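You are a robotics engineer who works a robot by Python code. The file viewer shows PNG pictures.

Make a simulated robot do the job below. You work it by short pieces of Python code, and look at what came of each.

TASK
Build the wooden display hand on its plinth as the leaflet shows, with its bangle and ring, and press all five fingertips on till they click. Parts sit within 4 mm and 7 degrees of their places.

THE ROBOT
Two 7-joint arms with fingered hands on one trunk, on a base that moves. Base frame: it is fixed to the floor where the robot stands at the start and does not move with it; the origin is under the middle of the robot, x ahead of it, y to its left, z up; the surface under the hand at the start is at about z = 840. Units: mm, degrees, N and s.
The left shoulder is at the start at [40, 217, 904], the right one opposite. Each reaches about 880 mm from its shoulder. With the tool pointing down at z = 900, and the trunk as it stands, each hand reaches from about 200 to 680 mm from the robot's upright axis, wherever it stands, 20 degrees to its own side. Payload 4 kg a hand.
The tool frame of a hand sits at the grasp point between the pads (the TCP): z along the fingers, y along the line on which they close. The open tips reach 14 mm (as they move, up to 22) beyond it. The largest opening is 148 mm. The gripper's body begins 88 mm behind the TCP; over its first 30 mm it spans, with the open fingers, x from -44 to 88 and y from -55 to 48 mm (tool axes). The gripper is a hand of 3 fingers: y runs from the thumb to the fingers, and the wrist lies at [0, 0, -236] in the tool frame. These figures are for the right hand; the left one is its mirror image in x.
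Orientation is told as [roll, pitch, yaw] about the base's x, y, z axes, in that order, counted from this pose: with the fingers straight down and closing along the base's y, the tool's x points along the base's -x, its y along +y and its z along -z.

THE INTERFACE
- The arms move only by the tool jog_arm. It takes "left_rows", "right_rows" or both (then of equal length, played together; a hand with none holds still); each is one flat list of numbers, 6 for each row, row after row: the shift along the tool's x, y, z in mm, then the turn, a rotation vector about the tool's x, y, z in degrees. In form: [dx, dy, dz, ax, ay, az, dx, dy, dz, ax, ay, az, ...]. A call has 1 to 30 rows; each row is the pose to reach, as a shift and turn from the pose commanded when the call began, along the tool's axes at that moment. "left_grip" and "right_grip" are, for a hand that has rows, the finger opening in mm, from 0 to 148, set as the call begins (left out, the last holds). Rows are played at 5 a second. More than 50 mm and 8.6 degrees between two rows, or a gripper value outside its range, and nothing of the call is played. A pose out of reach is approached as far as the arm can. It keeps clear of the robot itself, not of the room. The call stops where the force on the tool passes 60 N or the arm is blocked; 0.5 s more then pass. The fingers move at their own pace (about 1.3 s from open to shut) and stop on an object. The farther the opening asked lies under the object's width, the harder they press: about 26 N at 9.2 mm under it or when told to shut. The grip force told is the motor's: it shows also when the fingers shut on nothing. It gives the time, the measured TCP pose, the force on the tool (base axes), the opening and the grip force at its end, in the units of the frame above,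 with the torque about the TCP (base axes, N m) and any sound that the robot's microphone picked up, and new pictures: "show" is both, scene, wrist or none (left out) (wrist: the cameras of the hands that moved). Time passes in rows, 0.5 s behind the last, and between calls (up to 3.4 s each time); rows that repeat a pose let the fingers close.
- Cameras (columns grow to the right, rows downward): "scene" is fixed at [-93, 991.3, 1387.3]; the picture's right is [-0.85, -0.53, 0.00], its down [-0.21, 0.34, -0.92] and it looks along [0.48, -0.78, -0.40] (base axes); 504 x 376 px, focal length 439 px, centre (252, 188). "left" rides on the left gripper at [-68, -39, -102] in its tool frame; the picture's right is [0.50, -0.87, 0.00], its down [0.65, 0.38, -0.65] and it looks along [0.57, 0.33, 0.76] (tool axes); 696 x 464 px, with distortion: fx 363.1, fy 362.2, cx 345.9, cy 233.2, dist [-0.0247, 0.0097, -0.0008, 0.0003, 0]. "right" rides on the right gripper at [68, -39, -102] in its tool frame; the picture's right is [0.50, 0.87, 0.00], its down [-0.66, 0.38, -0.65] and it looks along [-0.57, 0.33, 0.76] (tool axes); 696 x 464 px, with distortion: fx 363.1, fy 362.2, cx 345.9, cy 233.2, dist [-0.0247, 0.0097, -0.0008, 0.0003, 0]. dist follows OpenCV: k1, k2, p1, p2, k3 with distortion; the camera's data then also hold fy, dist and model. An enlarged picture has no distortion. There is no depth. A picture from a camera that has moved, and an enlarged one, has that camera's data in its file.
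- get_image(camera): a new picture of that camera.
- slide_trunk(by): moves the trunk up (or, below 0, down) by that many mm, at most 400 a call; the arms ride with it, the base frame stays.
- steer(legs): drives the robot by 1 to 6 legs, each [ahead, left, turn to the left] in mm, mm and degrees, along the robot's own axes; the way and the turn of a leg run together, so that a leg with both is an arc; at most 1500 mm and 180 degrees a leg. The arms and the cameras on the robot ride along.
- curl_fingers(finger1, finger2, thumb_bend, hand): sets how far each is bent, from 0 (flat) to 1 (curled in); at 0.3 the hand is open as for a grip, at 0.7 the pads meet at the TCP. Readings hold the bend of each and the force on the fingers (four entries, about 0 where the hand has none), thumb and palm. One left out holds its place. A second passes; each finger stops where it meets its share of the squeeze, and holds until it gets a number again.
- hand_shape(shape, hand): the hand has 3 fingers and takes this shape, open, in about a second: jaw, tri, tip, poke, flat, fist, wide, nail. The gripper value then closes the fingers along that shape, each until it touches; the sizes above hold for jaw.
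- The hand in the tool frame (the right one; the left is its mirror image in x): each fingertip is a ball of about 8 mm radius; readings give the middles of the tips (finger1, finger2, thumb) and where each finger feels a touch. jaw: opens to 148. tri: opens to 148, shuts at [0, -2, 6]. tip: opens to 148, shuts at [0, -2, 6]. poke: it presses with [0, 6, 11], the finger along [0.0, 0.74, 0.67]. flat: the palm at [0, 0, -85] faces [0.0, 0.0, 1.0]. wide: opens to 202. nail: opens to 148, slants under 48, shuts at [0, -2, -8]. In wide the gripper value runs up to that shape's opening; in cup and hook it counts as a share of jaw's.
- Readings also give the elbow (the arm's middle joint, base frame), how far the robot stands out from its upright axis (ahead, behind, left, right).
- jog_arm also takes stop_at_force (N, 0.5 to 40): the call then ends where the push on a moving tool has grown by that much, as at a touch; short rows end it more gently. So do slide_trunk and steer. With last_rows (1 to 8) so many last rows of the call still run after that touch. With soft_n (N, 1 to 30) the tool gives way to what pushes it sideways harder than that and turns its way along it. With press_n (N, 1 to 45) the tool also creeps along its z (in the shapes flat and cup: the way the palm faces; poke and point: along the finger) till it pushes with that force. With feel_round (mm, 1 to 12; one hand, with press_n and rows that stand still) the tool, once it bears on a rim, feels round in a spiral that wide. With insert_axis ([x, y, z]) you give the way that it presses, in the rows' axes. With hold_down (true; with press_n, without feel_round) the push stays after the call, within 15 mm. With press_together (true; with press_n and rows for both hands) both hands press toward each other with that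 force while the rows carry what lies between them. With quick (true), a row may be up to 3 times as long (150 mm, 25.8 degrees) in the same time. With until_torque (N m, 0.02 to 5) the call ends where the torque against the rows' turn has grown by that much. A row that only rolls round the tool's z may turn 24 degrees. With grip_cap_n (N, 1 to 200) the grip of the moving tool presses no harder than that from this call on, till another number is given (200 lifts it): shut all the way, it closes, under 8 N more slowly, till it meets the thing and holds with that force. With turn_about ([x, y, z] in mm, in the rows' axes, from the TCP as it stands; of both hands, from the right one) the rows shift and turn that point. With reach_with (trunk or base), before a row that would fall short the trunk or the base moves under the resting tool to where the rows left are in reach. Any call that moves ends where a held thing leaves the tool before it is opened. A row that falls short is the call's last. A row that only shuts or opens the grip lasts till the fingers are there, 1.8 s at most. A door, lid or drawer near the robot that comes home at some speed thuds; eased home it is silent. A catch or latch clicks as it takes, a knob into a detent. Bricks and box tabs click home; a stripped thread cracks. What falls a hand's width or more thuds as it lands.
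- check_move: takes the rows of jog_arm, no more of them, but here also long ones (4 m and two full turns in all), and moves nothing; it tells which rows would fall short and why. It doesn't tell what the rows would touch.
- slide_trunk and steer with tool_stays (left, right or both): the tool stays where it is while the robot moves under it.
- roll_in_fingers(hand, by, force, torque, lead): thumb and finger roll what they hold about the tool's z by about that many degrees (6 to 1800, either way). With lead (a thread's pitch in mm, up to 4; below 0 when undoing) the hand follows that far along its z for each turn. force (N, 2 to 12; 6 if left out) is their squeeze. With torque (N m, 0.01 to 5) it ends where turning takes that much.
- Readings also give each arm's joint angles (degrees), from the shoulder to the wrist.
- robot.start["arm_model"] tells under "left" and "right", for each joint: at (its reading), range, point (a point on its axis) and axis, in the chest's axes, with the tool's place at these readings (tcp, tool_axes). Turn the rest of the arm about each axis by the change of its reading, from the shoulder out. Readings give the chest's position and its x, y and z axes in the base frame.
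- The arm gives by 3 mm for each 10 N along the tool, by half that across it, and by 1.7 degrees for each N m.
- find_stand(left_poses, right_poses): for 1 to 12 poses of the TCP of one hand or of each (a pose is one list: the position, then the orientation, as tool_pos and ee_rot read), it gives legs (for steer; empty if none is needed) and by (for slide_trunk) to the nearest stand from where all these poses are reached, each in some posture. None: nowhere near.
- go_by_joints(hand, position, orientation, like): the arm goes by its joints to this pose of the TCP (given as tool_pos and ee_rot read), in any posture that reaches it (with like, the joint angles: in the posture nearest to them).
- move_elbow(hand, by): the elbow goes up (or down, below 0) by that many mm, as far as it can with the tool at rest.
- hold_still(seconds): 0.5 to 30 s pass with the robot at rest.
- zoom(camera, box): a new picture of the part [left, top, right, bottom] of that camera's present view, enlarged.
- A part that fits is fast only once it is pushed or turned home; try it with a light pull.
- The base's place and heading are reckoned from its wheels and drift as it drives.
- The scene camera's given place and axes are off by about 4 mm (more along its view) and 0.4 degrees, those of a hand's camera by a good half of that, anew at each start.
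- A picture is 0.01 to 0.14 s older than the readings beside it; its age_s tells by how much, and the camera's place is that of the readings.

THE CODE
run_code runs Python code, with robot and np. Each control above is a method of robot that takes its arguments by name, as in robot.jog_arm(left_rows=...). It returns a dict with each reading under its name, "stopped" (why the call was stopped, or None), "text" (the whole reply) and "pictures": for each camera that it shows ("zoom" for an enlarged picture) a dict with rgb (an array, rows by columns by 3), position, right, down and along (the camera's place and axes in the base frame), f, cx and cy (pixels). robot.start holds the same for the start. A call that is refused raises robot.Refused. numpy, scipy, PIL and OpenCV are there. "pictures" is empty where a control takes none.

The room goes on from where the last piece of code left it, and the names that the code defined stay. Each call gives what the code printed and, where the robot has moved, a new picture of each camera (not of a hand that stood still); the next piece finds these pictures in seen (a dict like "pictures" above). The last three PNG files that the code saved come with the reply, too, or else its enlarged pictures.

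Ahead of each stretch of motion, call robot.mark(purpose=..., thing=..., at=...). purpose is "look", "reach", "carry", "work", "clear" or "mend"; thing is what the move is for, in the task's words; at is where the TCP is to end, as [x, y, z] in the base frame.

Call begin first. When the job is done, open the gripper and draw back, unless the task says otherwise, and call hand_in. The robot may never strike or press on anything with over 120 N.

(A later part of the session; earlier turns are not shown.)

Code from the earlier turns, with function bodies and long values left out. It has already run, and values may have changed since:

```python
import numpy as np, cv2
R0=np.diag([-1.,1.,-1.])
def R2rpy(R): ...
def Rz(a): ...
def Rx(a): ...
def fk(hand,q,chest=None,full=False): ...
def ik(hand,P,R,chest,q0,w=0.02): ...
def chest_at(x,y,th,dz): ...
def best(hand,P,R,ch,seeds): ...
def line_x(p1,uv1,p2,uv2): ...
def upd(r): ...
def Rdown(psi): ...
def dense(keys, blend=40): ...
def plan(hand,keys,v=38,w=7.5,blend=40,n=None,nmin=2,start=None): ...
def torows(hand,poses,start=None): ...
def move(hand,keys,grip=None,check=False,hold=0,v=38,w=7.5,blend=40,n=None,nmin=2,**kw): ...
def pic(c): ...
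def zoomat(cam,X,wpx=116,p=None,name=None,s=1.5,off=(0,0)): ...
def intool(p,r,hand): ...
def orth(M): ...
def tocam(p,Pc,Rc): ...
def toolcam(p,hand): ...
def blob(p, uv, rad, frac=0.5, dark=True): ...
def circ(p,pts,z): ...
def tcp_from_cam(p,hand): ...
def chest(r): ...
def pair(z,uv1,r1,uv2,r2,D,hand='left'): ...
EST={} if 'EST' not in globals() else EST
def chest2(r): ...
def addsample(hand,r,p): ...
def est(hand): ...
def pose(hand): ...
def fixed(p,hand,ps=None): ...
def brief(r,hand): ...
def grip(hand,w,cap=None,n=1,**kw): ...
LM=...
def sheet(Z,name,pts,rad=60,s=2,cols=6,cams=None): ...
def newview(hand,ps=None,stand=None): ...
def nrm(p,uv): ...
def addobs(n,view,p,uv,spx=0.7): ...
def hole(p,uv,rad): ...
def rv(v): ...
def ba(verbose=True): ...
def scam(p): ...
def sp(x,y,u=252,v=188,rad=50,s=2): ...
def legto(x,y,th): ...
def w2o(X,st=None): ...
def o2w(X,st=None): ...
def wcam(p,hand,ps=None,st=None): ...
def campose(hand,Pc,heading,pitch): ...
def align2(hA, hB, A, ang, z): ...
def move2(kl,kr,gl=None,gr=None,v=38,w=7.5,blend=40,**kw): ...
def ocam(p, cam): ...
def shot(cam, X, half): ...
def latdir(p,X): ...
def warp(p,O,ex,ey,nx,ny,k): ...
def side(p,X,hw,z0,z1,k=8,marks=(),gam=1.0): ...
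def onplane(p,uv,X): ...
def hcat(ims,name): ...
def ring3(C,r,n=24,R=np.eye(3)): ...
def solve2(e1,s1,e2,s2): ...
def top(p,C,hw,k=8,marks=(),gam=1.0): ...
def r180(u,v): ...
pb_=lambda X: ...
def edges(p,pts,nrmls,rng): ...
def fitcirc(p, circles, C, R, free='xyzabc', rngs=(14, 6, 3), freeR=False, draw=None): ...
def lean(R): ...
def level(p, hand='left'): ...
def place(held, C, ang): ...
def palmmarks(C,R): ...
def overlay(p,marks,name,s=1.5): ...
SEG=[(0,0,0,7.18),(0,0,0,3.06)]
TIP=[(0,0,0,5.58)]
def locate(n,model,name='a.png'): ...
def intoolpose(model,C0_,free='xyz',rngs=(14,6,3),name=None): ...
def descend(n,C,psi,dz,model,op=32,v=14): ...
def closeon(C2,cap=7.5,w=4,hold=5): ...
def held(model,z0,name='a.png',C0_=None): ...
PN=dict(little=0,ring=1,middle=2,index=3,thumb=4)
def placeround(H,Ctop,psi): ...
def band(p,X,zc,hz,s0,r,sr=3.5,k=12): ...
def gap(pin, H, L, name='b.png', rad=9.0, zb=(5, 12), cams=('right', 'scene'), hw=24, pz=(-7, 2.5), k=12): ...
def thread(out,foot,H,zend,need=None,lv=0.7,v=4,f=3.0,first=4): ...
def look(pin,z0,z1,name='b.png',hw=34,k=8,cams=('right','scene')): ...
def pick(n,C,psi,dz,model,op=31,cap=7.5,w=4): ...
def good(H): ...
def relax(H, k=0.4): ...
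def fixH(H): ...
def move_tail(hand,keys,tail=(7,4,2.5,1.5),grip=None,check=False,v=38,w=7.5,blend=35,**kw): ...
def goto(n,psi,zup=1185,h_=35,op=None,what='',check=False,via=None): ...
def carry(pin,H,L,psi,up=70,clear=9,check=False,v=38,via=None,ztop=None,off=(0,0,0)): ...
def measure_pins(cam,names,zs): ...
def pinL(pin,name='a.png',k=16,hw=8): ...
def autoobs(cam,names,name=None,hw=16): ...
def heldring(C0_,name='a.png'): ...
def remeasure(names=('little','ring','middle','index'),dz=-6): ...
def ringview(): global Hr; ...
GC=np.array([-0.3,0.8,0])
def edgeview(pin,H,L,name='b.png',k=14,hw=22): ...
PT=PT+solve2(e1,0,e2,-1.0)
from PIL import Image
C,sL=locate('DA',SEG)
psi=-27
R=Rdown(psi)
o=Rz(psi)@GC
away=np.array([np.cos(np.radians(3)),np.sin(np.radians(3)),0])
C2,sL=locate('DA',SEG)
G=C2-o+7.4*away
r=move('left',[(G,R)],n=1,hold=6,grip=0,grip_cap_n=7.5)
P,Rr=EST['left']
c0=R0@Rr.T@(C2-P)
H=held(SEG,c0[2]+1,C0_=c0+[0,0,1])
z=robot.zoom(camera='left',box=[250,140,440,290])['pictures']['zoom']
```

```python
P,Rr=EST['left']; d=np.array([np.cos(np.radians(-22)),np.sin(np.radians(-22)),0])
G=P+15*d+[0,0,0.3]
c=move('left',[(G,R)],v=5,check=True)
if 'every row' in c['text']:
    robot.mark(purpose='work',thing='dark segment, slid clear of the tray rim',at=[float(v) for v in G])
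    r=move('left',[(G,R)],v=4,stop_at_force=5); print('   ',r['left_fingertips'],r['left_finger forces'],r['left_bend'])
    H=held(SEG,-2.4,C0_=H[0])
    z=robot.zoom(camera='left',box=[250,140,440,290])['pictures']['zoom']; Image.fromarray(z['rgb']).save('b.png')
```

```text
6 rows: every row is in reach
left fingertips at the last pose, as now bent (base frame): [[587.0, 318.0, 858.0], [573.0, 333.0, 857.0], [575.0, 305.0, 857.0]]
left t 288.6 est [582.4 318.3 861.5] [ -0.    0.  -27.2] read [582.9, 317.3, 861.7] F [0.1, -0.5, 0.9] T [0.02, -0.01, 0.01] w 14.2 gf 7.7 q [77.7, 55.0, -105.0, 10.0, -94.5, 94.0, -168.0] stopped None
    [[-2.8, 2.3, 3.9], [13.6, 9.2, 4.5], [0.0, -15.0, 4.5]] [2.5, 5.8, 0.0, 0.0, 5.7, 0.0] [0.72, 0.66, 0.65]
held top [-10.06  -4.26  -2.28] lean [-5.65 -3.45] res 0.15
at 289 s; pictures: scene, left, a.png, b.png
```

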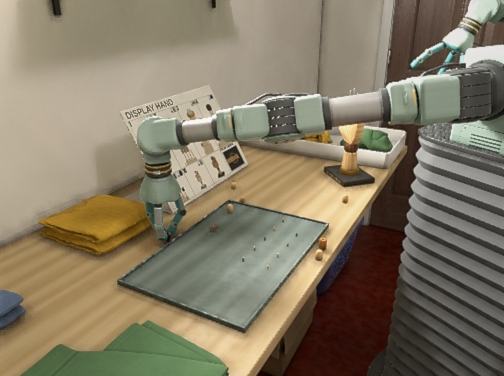

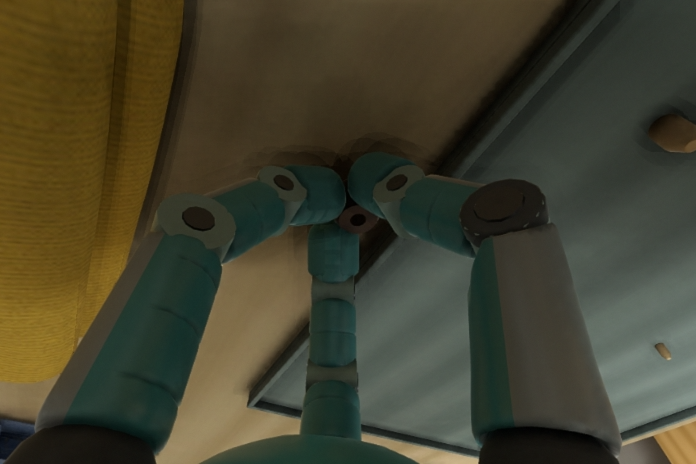

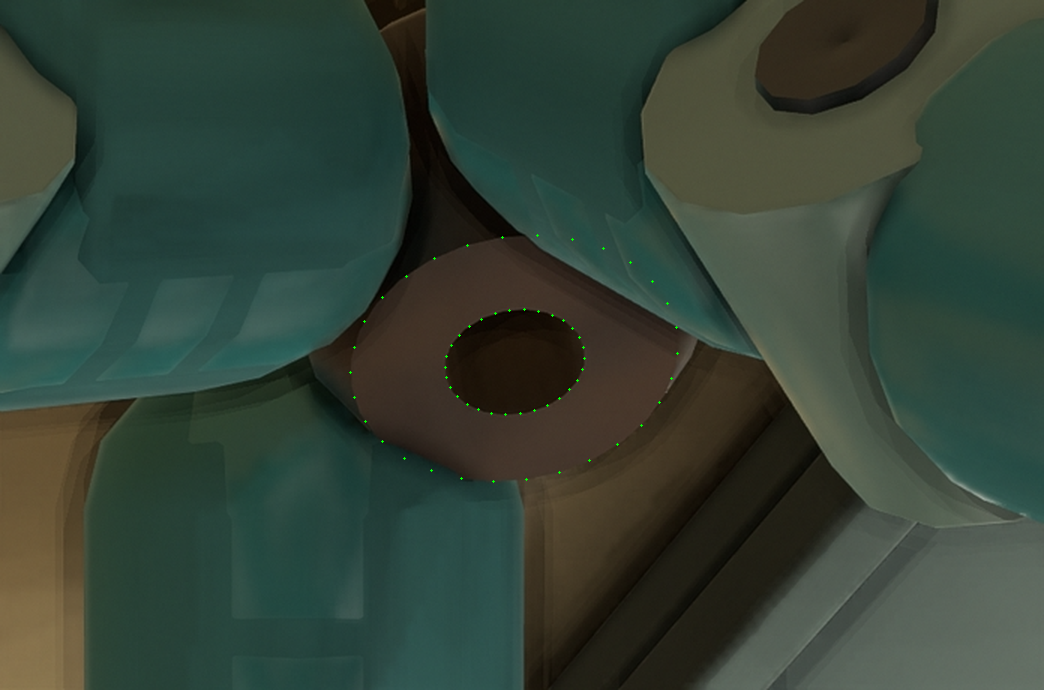

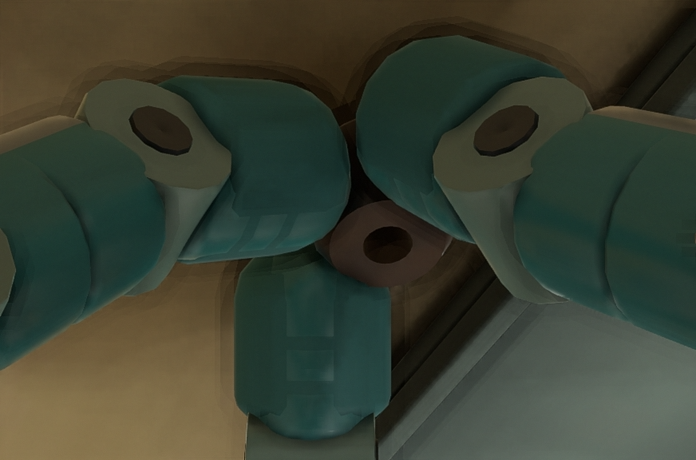

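```python
robot.mark(purpose='reach',thing='dark segment for the index finger',at=[573.,319.,858.])
P,Rr=EST['left']
r=grip('left',29)
LM['DA']=o2w(np.array([573.,319.2,857.2]))
C2,sL=locate('DA',SEG); P,Rr=EST['left']; print('part minus grasp centre',(C2-o-P).round(2))
```

```text
left t 289.9 est [582.2 318.6 861.3] [ -0.    0.  -27.4] read [582.9, 317.6, 861.8] F [0.7, -0.5, -0.2] T [-0.03, -0.02, -0.02] w 29.1 gf 0.2 q [77.7, 55.2, -105.0, 10.4, -94.5, 93.9, -168.0] stopped None
   tips [[-19.0, 10.8, 5.9], [19.0, 11.6, 6.3], [0.2, -21.8, 5.2]] [0.1, 0.0, 0.0, 0.0, 0.1, 0.1] [0.63, 0.62, 0.62]
DA at [572.46 319.38 857.2 ] vs map [-0.54  0.18  0.  ] res 0.13
part minus grasp centre [-9.87 -0.02 -4.06]
at 290 s; pictures: scene, left, a.png
```

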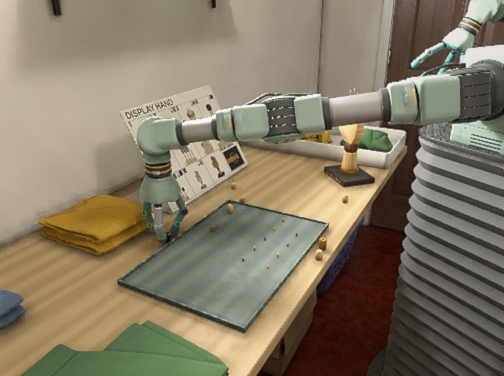

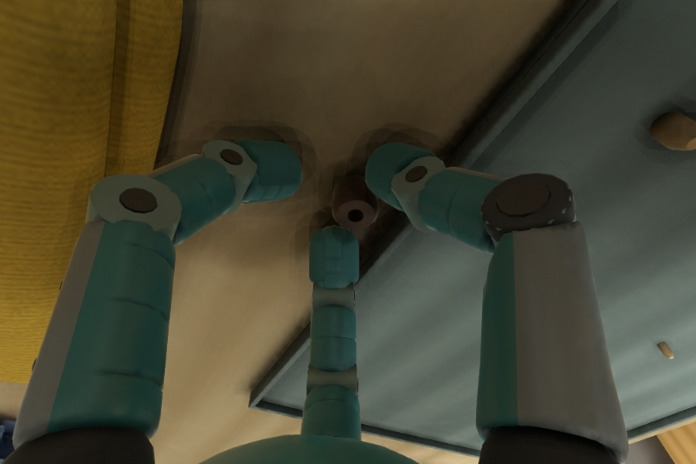

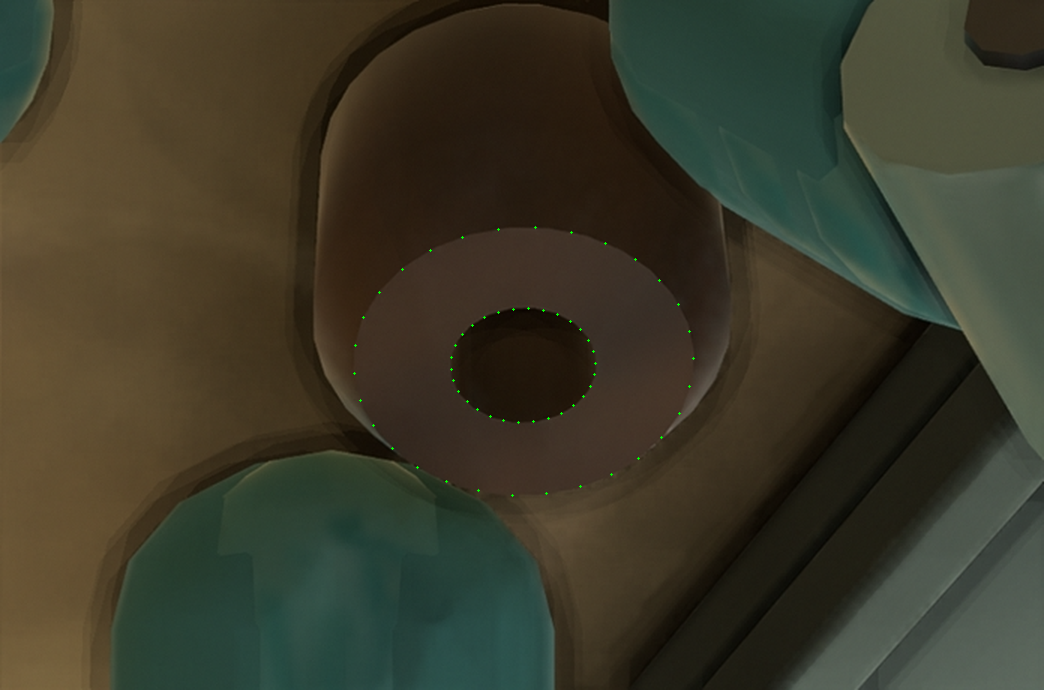

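```python
G=C2-o+[0,0,1.2]
r=move('left',[(G,R)],v=6,stop_at_force=3)
C3,sL=locate('DA',SEG); P,Rr=EST['left']; off=C3-o-P; print('part minus grasp centre',off.round(2))
if not r['stopped'] and np.linalg.norm(off[:2])<3.5:
    r=closeon(C3-o,7.5,4); H=held(SEG,off[2]+1); print(good(H))
```

```text
left t 291.1 est [572.4 318.5 858.9] [ -0.1   0.2 -26.9] read [573.7, 317.2, 857.9] F [1.0, -0.7, 0.0] T [-0.01, 0.01, 0.04] w 29.1 gf 0.0 q [79.8, 63.1, -104.7, 28.6, -97.2, 88.9, -155.7] stopped None
DA at [572.59 319.86 857.2 ] vs map [-0.41  0.66  0.  ] res 0.23
part minus grasp centre [ 0.1   0.53 -1.67]
left t 293.3 est [572.4 318.5 858.4] [ -0.1   0.1 -26.9] read [573.5, 317.5, 857.7] F [0.7, -0.3, 0.5] T [-0.04, 0.0, -0.01] w 14.2 gf 7.7 q [79.7, 63.1, -104.6, 28.5, -97.1, 88.9, -155.8] stopped None
    [[-13.1, 6.2, 6.9], [12.6, 5.6, 4.3], [-0.2, -13.7, 5.4]] [7.6, 6.6, 0.1, 0.1, 6.3, 0.1] [0.67, 0.67, 0.66]
held top [0.91 0.08 0.16] lean [ 1.42 -0.12] res 0.15
True
at 293 s; pictures: scene, left, a.png
```

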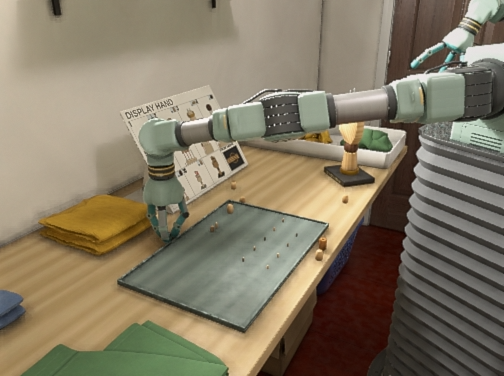

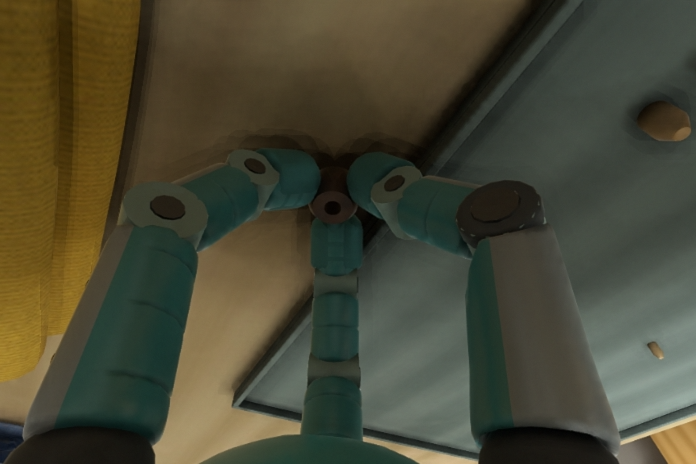

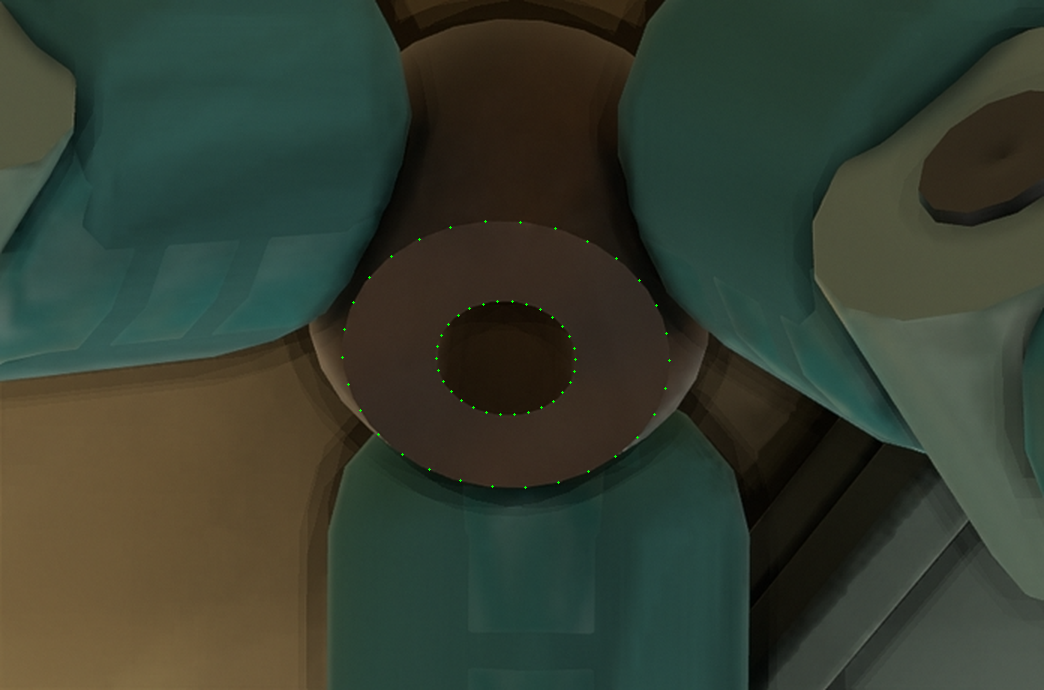

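```python
print(PT[PN['index']], PT)
Hr=relax(H,0.3)
c=carry('index',Hr,17,-70,check=True)
if 'every row' in c['text']:
    robot.mark(purpose='carry',thing='dark segment onto the index finger',at=[float(v) for v in PT[PN['index']]+[0,0,-7]])
    r=carry('index',Hr,17,-70)
    H=fixH(held(SEG,0)); out,foot=edgeview('index',H,17)
```

```text
[ 371.106 -305.201 1116.   ] [[ 320.991 -263.182 1105.   ]
 [ 337.696 -277.188 1116.   ]
 [ 354.401 -291.195 1126.   ]
 [ 371.106 -305.201 1116.   ]
 [ 390.417 -321.392 1042.   ]]
24 rows: every row is in reach
left fingertips at the last pose, as now bent (base frame): [[383.0, -315.0, 1101.0], [374.0, -292.0, 1102.0], [359.0, -310.0, 1102.0]]
left t 300.1 est [ 370.6 -303.6 1141.6] [  0.1  -0.5 -69.8] read [371.5, -304.7, 1141.5] F [0.5, -0.4, 0.3] T [0.01, 0.04, -0.04] w 13.9 gf 7.6 q [115.6, 19.7, -95.5, 88.3, -104.5, 114.6, -105.7] stopped None
   aim [ 370.7 -304.4 1143.3] off [-0.1  0.8 -1.8] elbow [346.0, -21.7, 1352.2]
    [7.6, 5.9, 0.0, 0.0, 5.7, 0.1]
held top [1.16 0.74 0.14] lean [-0.01  0.52] res 0.11
right pin -1.40 r 2.45 at px 288 model part -0.05
scene pin 0.76 r 2.25 at px 942 model part -0.73
foot [ 371.7 -304.6 1123.4] over tip by 7.4 lean [0.25 0.6 ]
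at 300 s; pictures: scene, left, a.png, b.png
```

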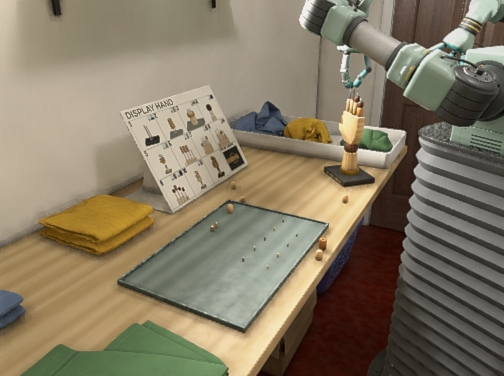

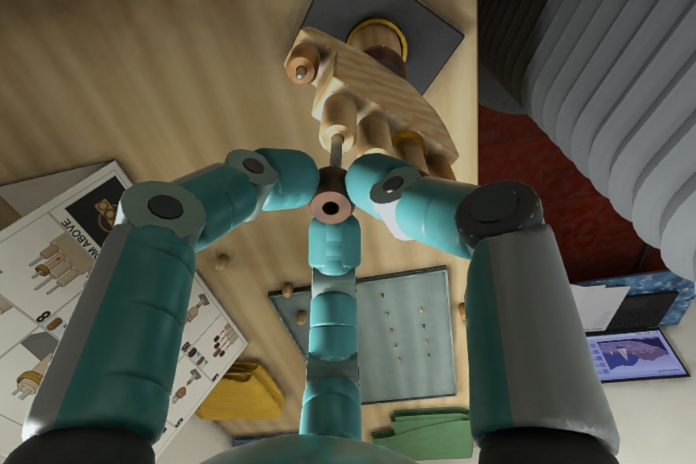

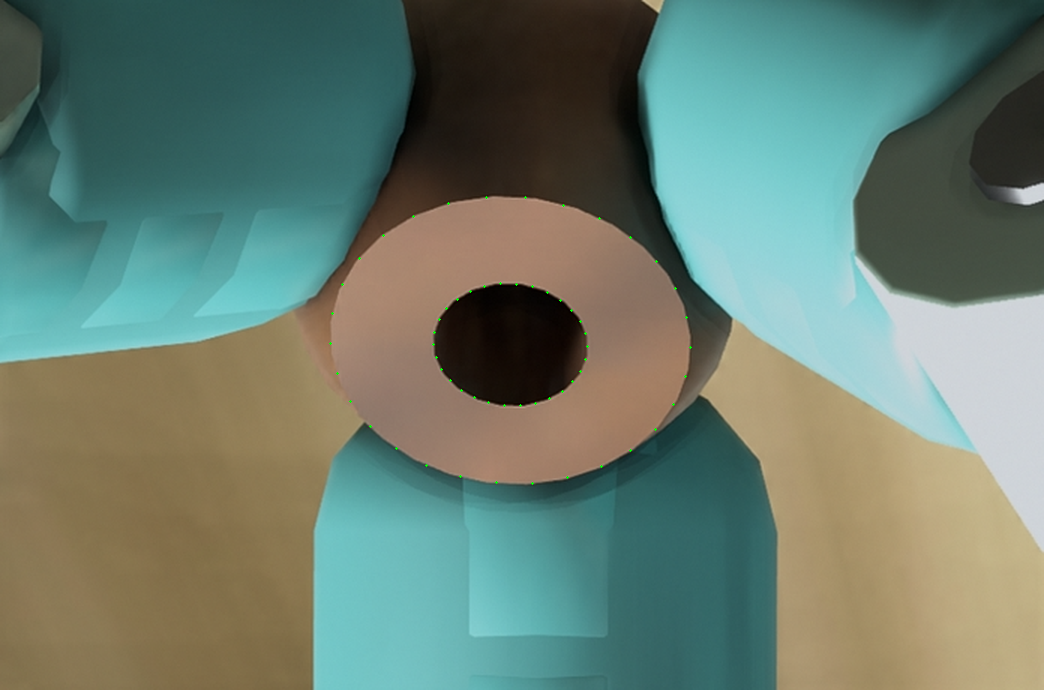

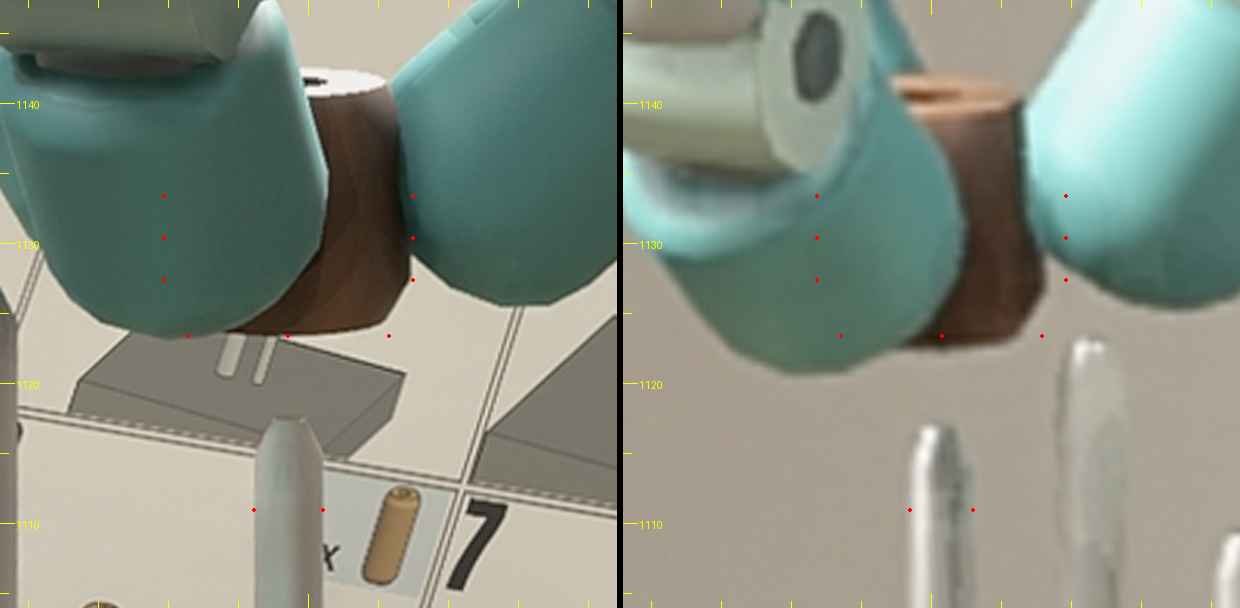

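```python
r=thread(out,foot,H,1108.3,need=[0.15,1.5],first=3,v=4)
look('index',1075,1135)
```

```text
shift [-1.15 -1.24  0.  ]
left t 302.9 est [ 369.4 -306.7 1108.5] [  0.6  -0.2 -69.9] read [370.4, -308.1, 1108.6] F [0.0, 0.9, 0.8] T [0.01, 0.03, -0.02] w 14.0 gf 7.7 q [111.1, 20.0, -94.6, 91.4, -108.0, 112.8, -102.1] stopped None
at 303 s; pictures: scene, left, b.png
```

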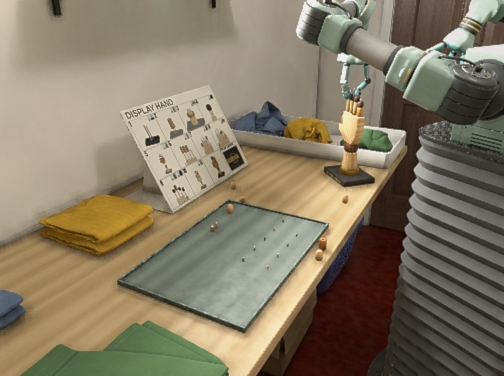

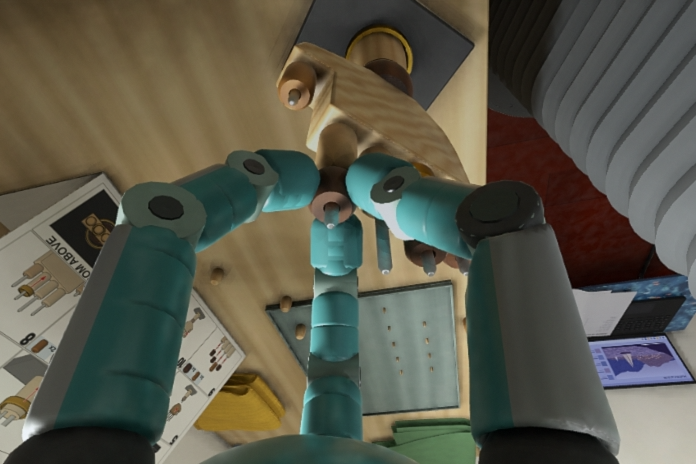

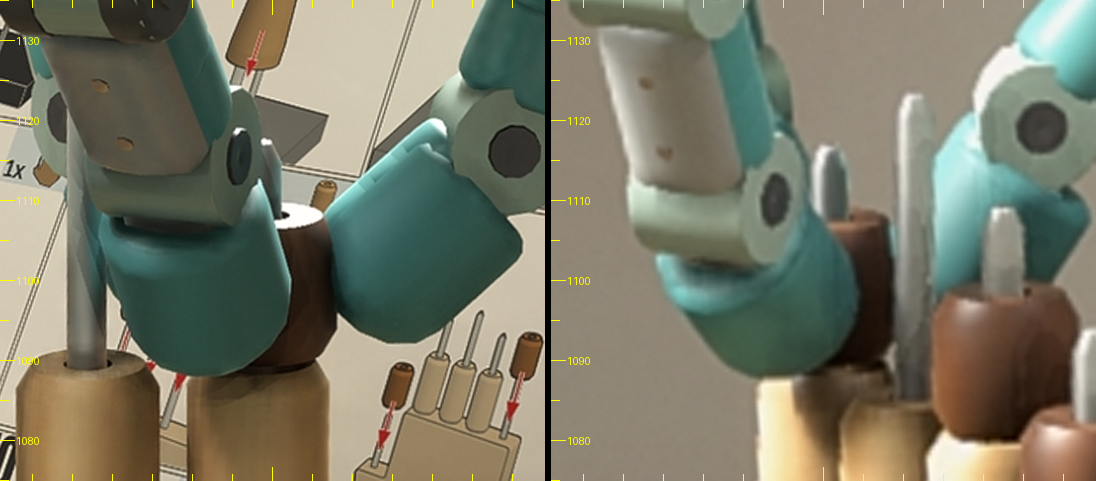

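```python
c=goto('M2',31,check=True,via=[345,70,1080])
if 'every row' in c['text']:
    robot.mark(purpose='clear',thing='dark segment on the index finger',at=[370.,-306.,1185.])
    grip('left',30)
    r=goto('M2',31,what='medium segment for the middle finger',via=[345,70,1080],op=31)
    C,sL=locate('M2',SEG)
    look('index',1075,1135)
```

```text
23 rows: every row is in reach
left fingertips at the last pose, as now bent (base frame): [[245.0, 172.0, 862.0], [225.0, 159.0, 862.0], [246.0, 148.0, 863.0]]
left t 304.1 est [ 369.2 -307.1 1109.3] [  0.7  -0.3 -69.9] read [370.3, -308.3, 1109.0] F [0.7, -1.0, -0.9] T [-0.01, -0.01, -0.02] w 29.7 gf 0.0 q [111.2, 20.0, -94.5, 91.4, -108.0, 112.8, -102.1] stopped None
   tips [[-20.3, 10.8, 6.2], [20.5, 10.7, 6.2], [-0.2, -22.9, 5.7]] [0.1, 0.1, 0.0, 0.0, 0.0, 0.1] [0.62, 0.62, 0.62]
left t 310.5 est [238.5 161.3 902.6] [ 0.2  0.  30.9] read [239.0, 161.1, 902.6] F [0.1, 0.3, -0.8] T [0.03, -0.02, 0.01] w 30.3 gf 0.1 q [115.0, 113.3, -122.4, 143.9, -140.4, 113.3, -39.5] stopped None
   aim [238.5 159.8 902.1] off [0.1 1.5 0.4] elbow [58.6, 377.3, 1135.0]
M2 at [237.95 159.26 867.15] vs map [-0.52 -0.49  0.  ] res 0.12
at 311 s; pictures: scene, left, a.png, b.png
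```

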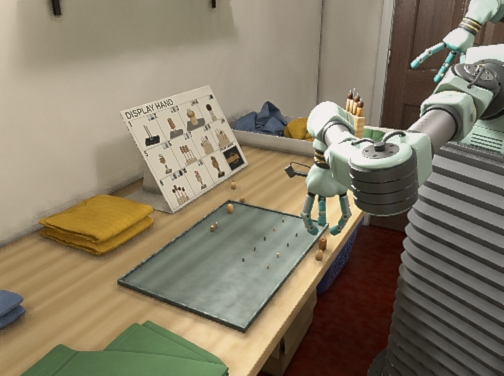

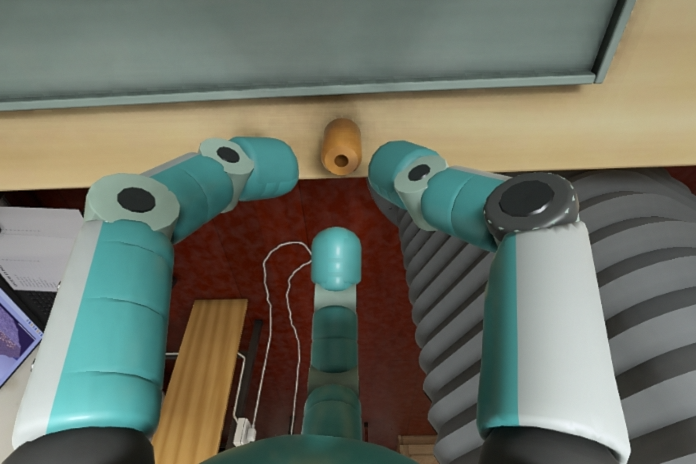

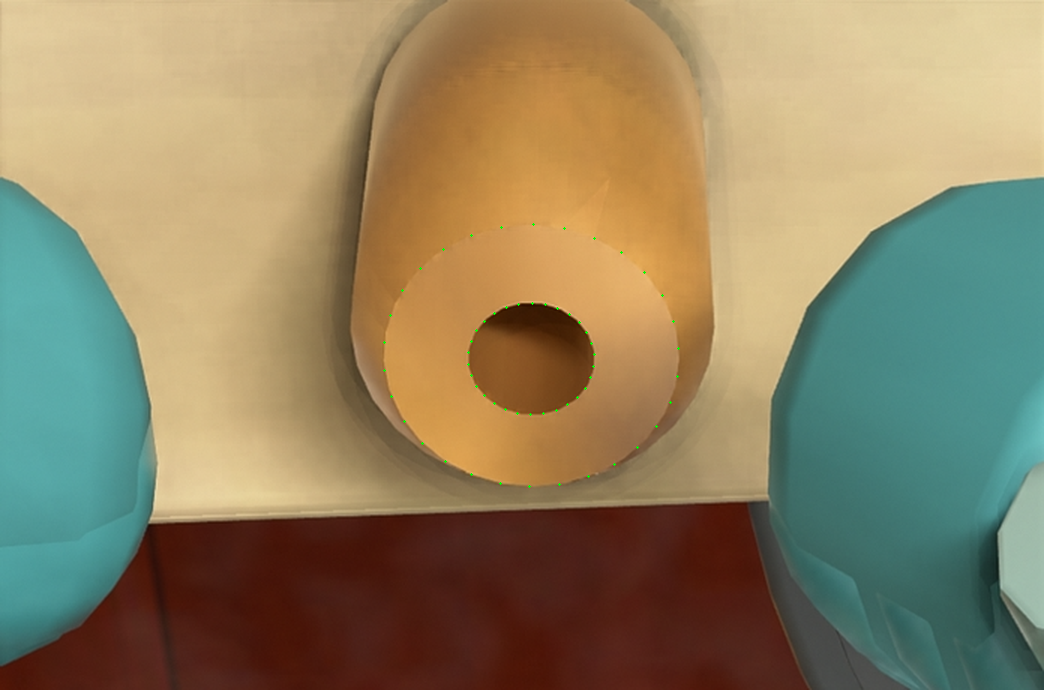

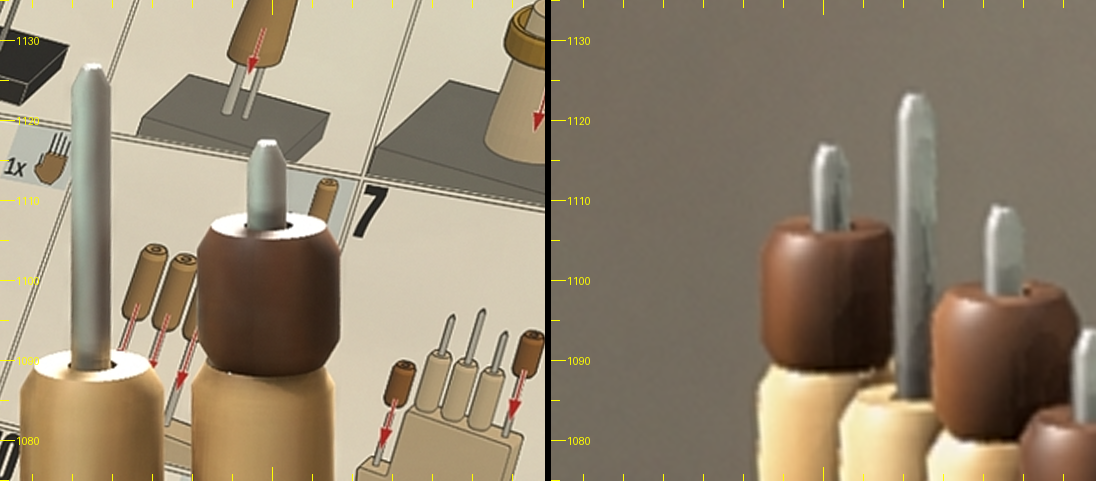

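```python
H=pick('M2',C,31,1.0,SEG); print(good(H))
if good(H):
    Hr=relax(H,0.3); carry('middle',Hr,27,-10,check=True,via=[345,70,1080])
```

```text
left t 312.7 est [238.4 159.4 869.4] [-0.   0.  31.1] read [238.3, 159.0, 869.4] F [0.2, 0.5, -0.2] T [-0.01, 0.0, 0.01] w 30.3 gf 0.1 q [108.1, 110.7, -126.5, 142.2, -140.3, 100.2, -31.4] stopped None
M2 at [237.46 159.4  867.15] vs map [-1.02 -0.35  0.  ] res 0.11
part minus grasp centre [-0.3  -0.56 -2.24]
left t 314.9 est [237.7 159.2 868.6] [-0.   0.  31.1] read [238.2, 158.7, 869.0] F [-0.3, -0.4, -0.8] T [0.0, 0.02, -0.01] w 15.4 gf 7.7 q [107.1, 110.3, -126.4, 142.2, -140.2, 99.1, -30.5] stopped None
    [[-11.8, 6.6, 5.2], [11.7, 6.9, 5.4], [-0.7, -14.7, 5.2]] [6.7, 7.2, 0.0, 0.1, 5.7, 0.0] [0.67, 0.67, 0.65]
held top [-0.65 -0.54 -0.47] lean [-0.62 -1.1 ] res 0.09
True
21 rows: every row is in reach
left fingertips at the last pose, as now bent (base frame): [[370.0, -289.0, 1124.0], [346.0, -284.0, 1124.0], [354.0, -307.0, 1124.0]]
at 315 s; pictures: scene, left, a.png
```

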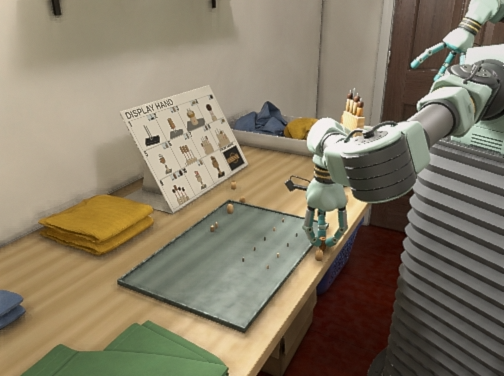

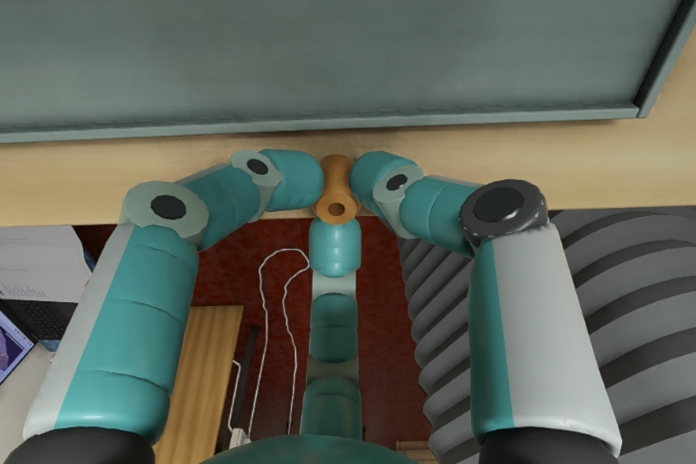

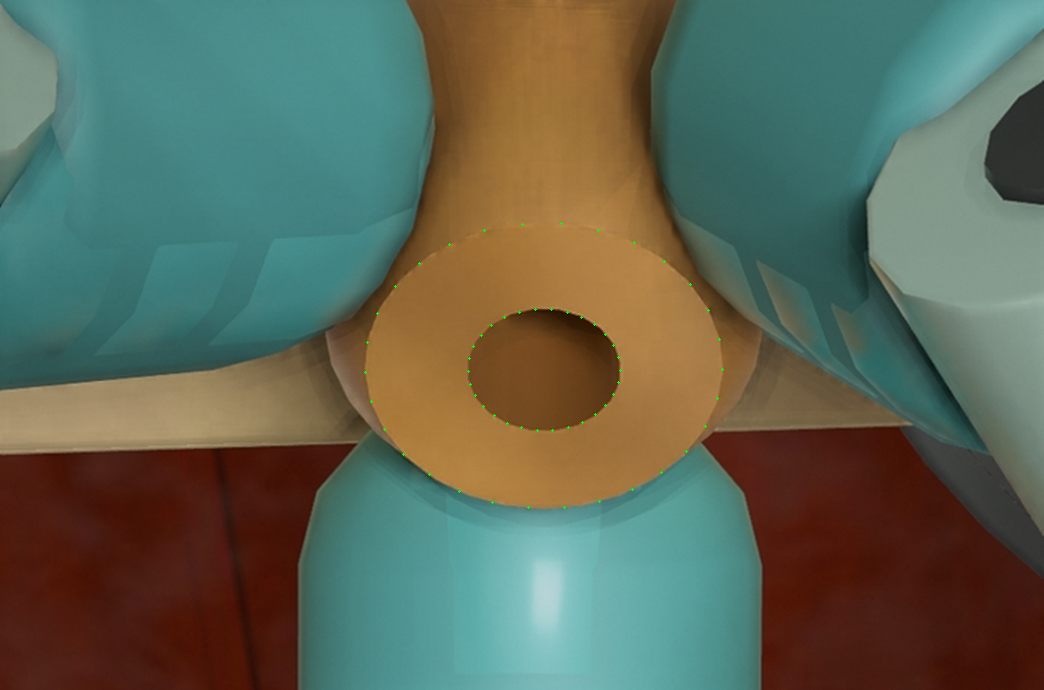

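```python
c=carry('middle',Hr,27,20,check=True,via=[345,70,1080])
if 'every row' in c['text']:
    robot.mark(purpose='carry',thing='medium segment onto the middle finger',at=[float(v) for v in PT[PN['middle']]+[0,0,5]])
    r=carry('middle',Hr,27,20,via=[345,70,1080])
    H=fixH(held(SEG,0)); out,foot=edgeview('middle',H,27)
```

```text
21 rows: every row is in reach
left fingertips at the last pose, as now bent (base frame): [[366.0, -282.0, 1124.0], [343.0, -290.0, 1124.0], [362.0, -306.0, 1124.0]]
left t 316.0 est [241.6 157.3 916.3] [-0.1  0.6 31.2] read [242.7, 156.0, 916.0] F [-0.6, -0.7, 0.1] T [0.01, 0.0, -0.01] w 15.4 gf 7.5 q [105.6, 110.4, -113.0, 143.9, -134.2, 108.6, -35.3] stopped None
   | left hand out of reach, approached as far as the arm can: row 3 (row 3: joint 4 at its end (1 is at the shoulder); short by 23.0 mm and 0.0 degrees)
   aim [ 354.8 -290.4 1164. ] off [-113.2  447.7 -247.7] elbow [69.9, 375.5, 1161.7]
    [6.2, 7.2, 0.0, 0.1, 5.8, 0.0]
held top [-0.89 -0.38 -0.47] lean [-0.95 -1.06] res 0.14
Traceback (most recent call last):
  File "code117", line 5, in <module>
    H=fixH(held(SEG,0)); out,foot=edgeview('middle',H,27)
                                  ~~~~~~~~^^^^^^^^^^^^^^^
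  File "code97", line 10, in edgeview
    ims.append(side(p,X,hw,z0,z1,k,mk,0.75)[0]); out.append((e,sp_,[(foot-X)@e])); print(cam,'pin %.2f r %.2f at px %.0f'%(sp_,rp,(hw+sp_)*k+(0 if cam=='right' else 2*hw*k+7)),'model part %.2f'%((foot-X)@e))
               ~~~~^^^^^^^^^^^^^^^^^^^^^^^^
cv2.error: OpenCV(4.12.0) /io/opencv/modules/imgproc/src/imgwarp.cpp:1703: error: (-215:Assertion failed) !_map1.empty() in function 'remap'
at 316 s; pictures: scene, left, a.png
```

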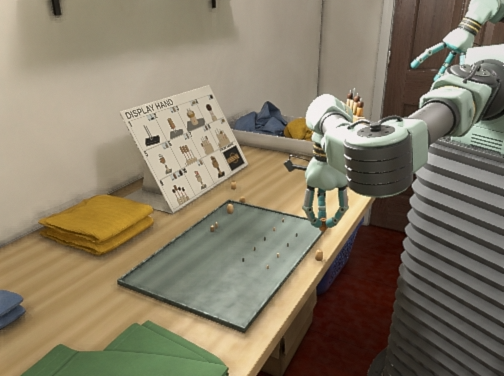

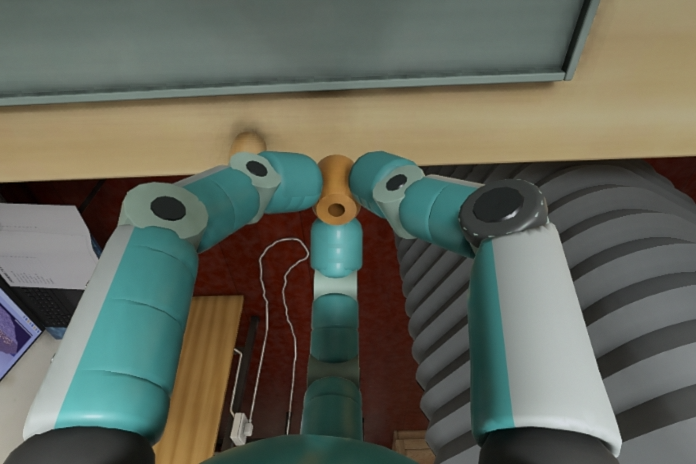

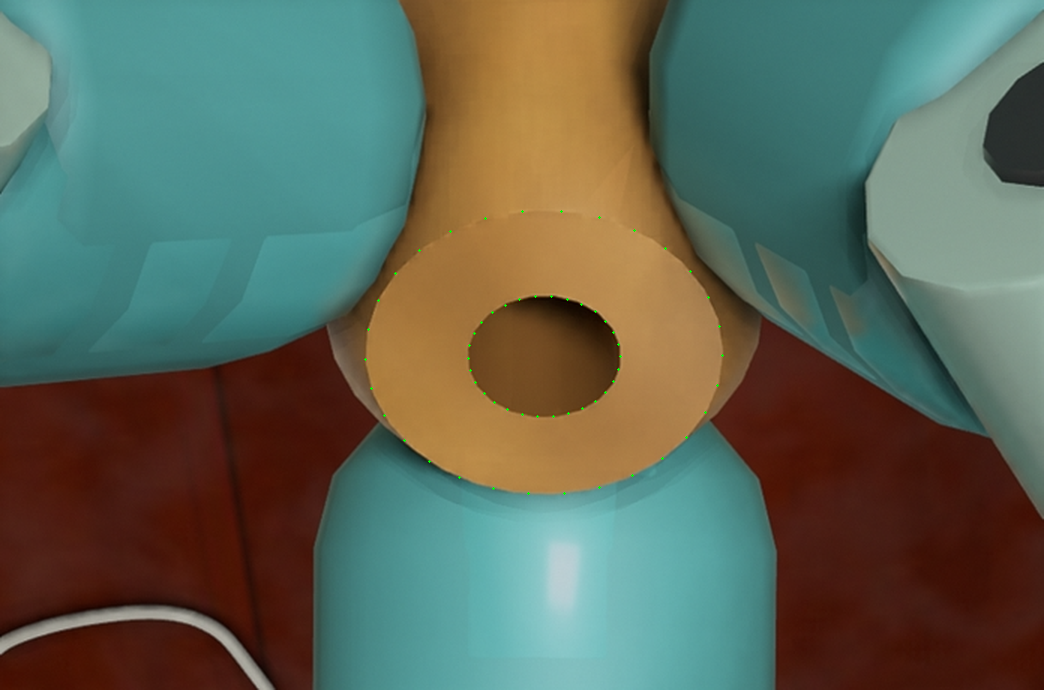

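```python
def carry2(pin,H,L,psi,pre,clear=9,check=False,v=38,ztop=None,off=(0,0,0),tail=(7,4,2.5,1.5)):
    # pre: list of way points (position, share of the turn done)
    X=PT[PN[pin]]+off; tg=placeround(H,X+[0,0,clear+L],psi); P,R=EST['left']; psi0=R2rpy(R)[2]
    keys=[(np.array(p,float),R if s==0 else Rz((1-s)*(psi0-psi))@tg[1]) for p,s in pre]
    d=(keys[-1][0]-tg[0])*[1,1,0]; dist=np.linalg.norm(d); d/=dist
    zt=max(tg[0][2]+20,(PT[2][2] if ztop is None else ztop)+L+26)
    keys+=[(np.r_[tg[0][:2]+d[:2]*min(110,dist*.55),zt+5],Rz(0.2*(psi0-psi))@tg[1]),(np.r_[tg[0][:2],zt],tg[1]),tg]
    if check: return move('left',keys+[(tg[0]-[0,0,25],tg[1])],check=True,v=v)
    r=move_tail('left',keys,v=v,blend=30,tail=tail); print('   ',r['left_finger forces']); return r
def arrived(pin,tol=6): return np.linalg.norm((EST['left'][0]-PT[PN[pin]])[:2])<tol
Hr=fixH(H if False else held(SEG,0)); pre=[([290,150,935],0),([360,60,1060],0.45)]
c=carry2('middle',Hr,27,20,pre,check=True)
if 'every row' in c['text']:
    r=carry2('middle',Hr,27,20,pre)
    if arrived('middle'): H=fixH(held(SEG,0)); out,foot=edgeview('middle',H,27)
```

```text
held top [-0.89 -0.38 -0.47] lean [-0.95 -1.06] res 0.14
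19 rows: every row is in reach
left fingertips at the last pose, as now bent (base frame): [[364.0, -282.0, 1133.0], [341.0, -290.0, 1133.0], [361.0, -306.0, 1133.0]]
left t 321.4 est [ 356.  -291.9 1163.6] [-1.2  0.5 20.1] read [355.5, -291.7, 1162.6] F [0.2, -0.3, 0.1] T [-0.01, 0.03, -0.05] w 13.5 gf 7.4 q [114.6, 21.8, -89.0, 91.5, -108.4, 121.1, -15.9] stopped None
   aim [ 355.1 -290.5 1163.7] off [ 0.8 -1.4 -0.1] elbow [352.3, -9.9, 1343.6]
    [6.1, 6.8, 0.0, 0.0, 5.2, 0.1]
held top [-0.38 -0.19 -0.8 ] lean [-0.53 -1.31] res 0.1
right pin -1.46 r 2.45 at px 288 model part 1.60
scene pin 0.54 r 2.30 at px 939 model part -0.85
foot [ 355.7 -292.2 1134.5] over tip by 8.5 lean [ 0.04 -0.13]
at 321 s; pictures: scene, left, a.png, b.png
```

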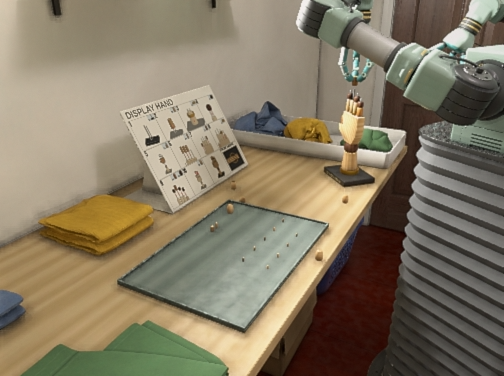

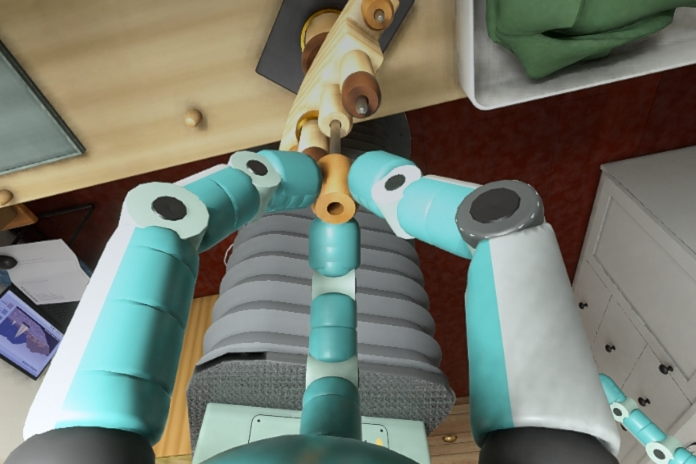

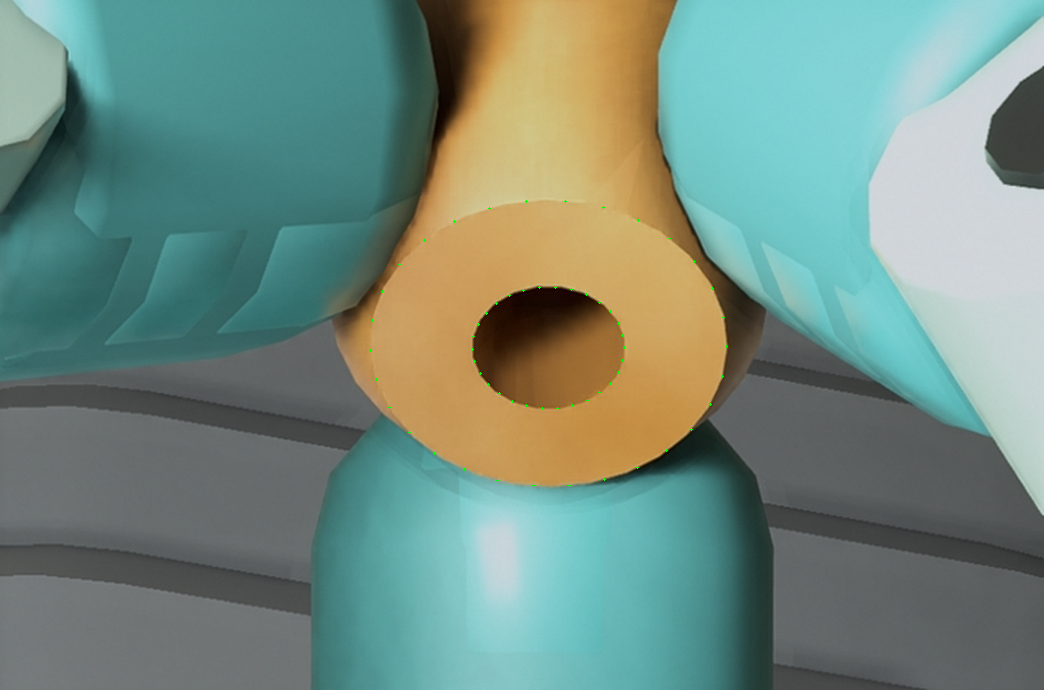

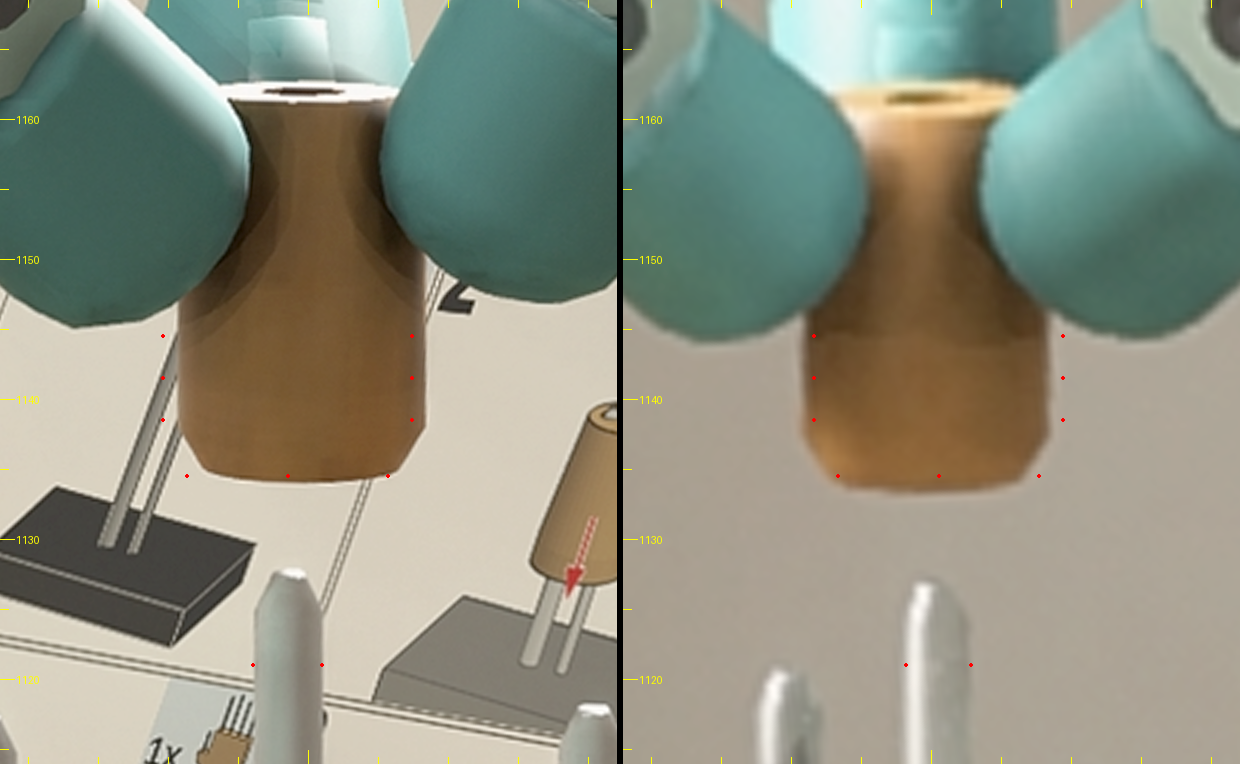

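```python
r=thread(out,foot,H,1130.5,need=[-1.04,0.85],first=4,v=4)
look('middle',1080,1145)
```

```text
shift [-1.05  0.42  0.  ]
left t 324.3 est [ 354.3 -291.2 1129.8] [-1.1  0.5 20. ] read [354.4, -292.1, 1129.6] F [0.5, 0.7, 0.0] T [-0.01, 0.01, 0.0] w 13.8 gf 7.5 q [110.8, 22.7, -89.0, 95.4, -109.9, 118.0, -11.9] stopped None
at 324 s; pictures: scene, left, b.png
```

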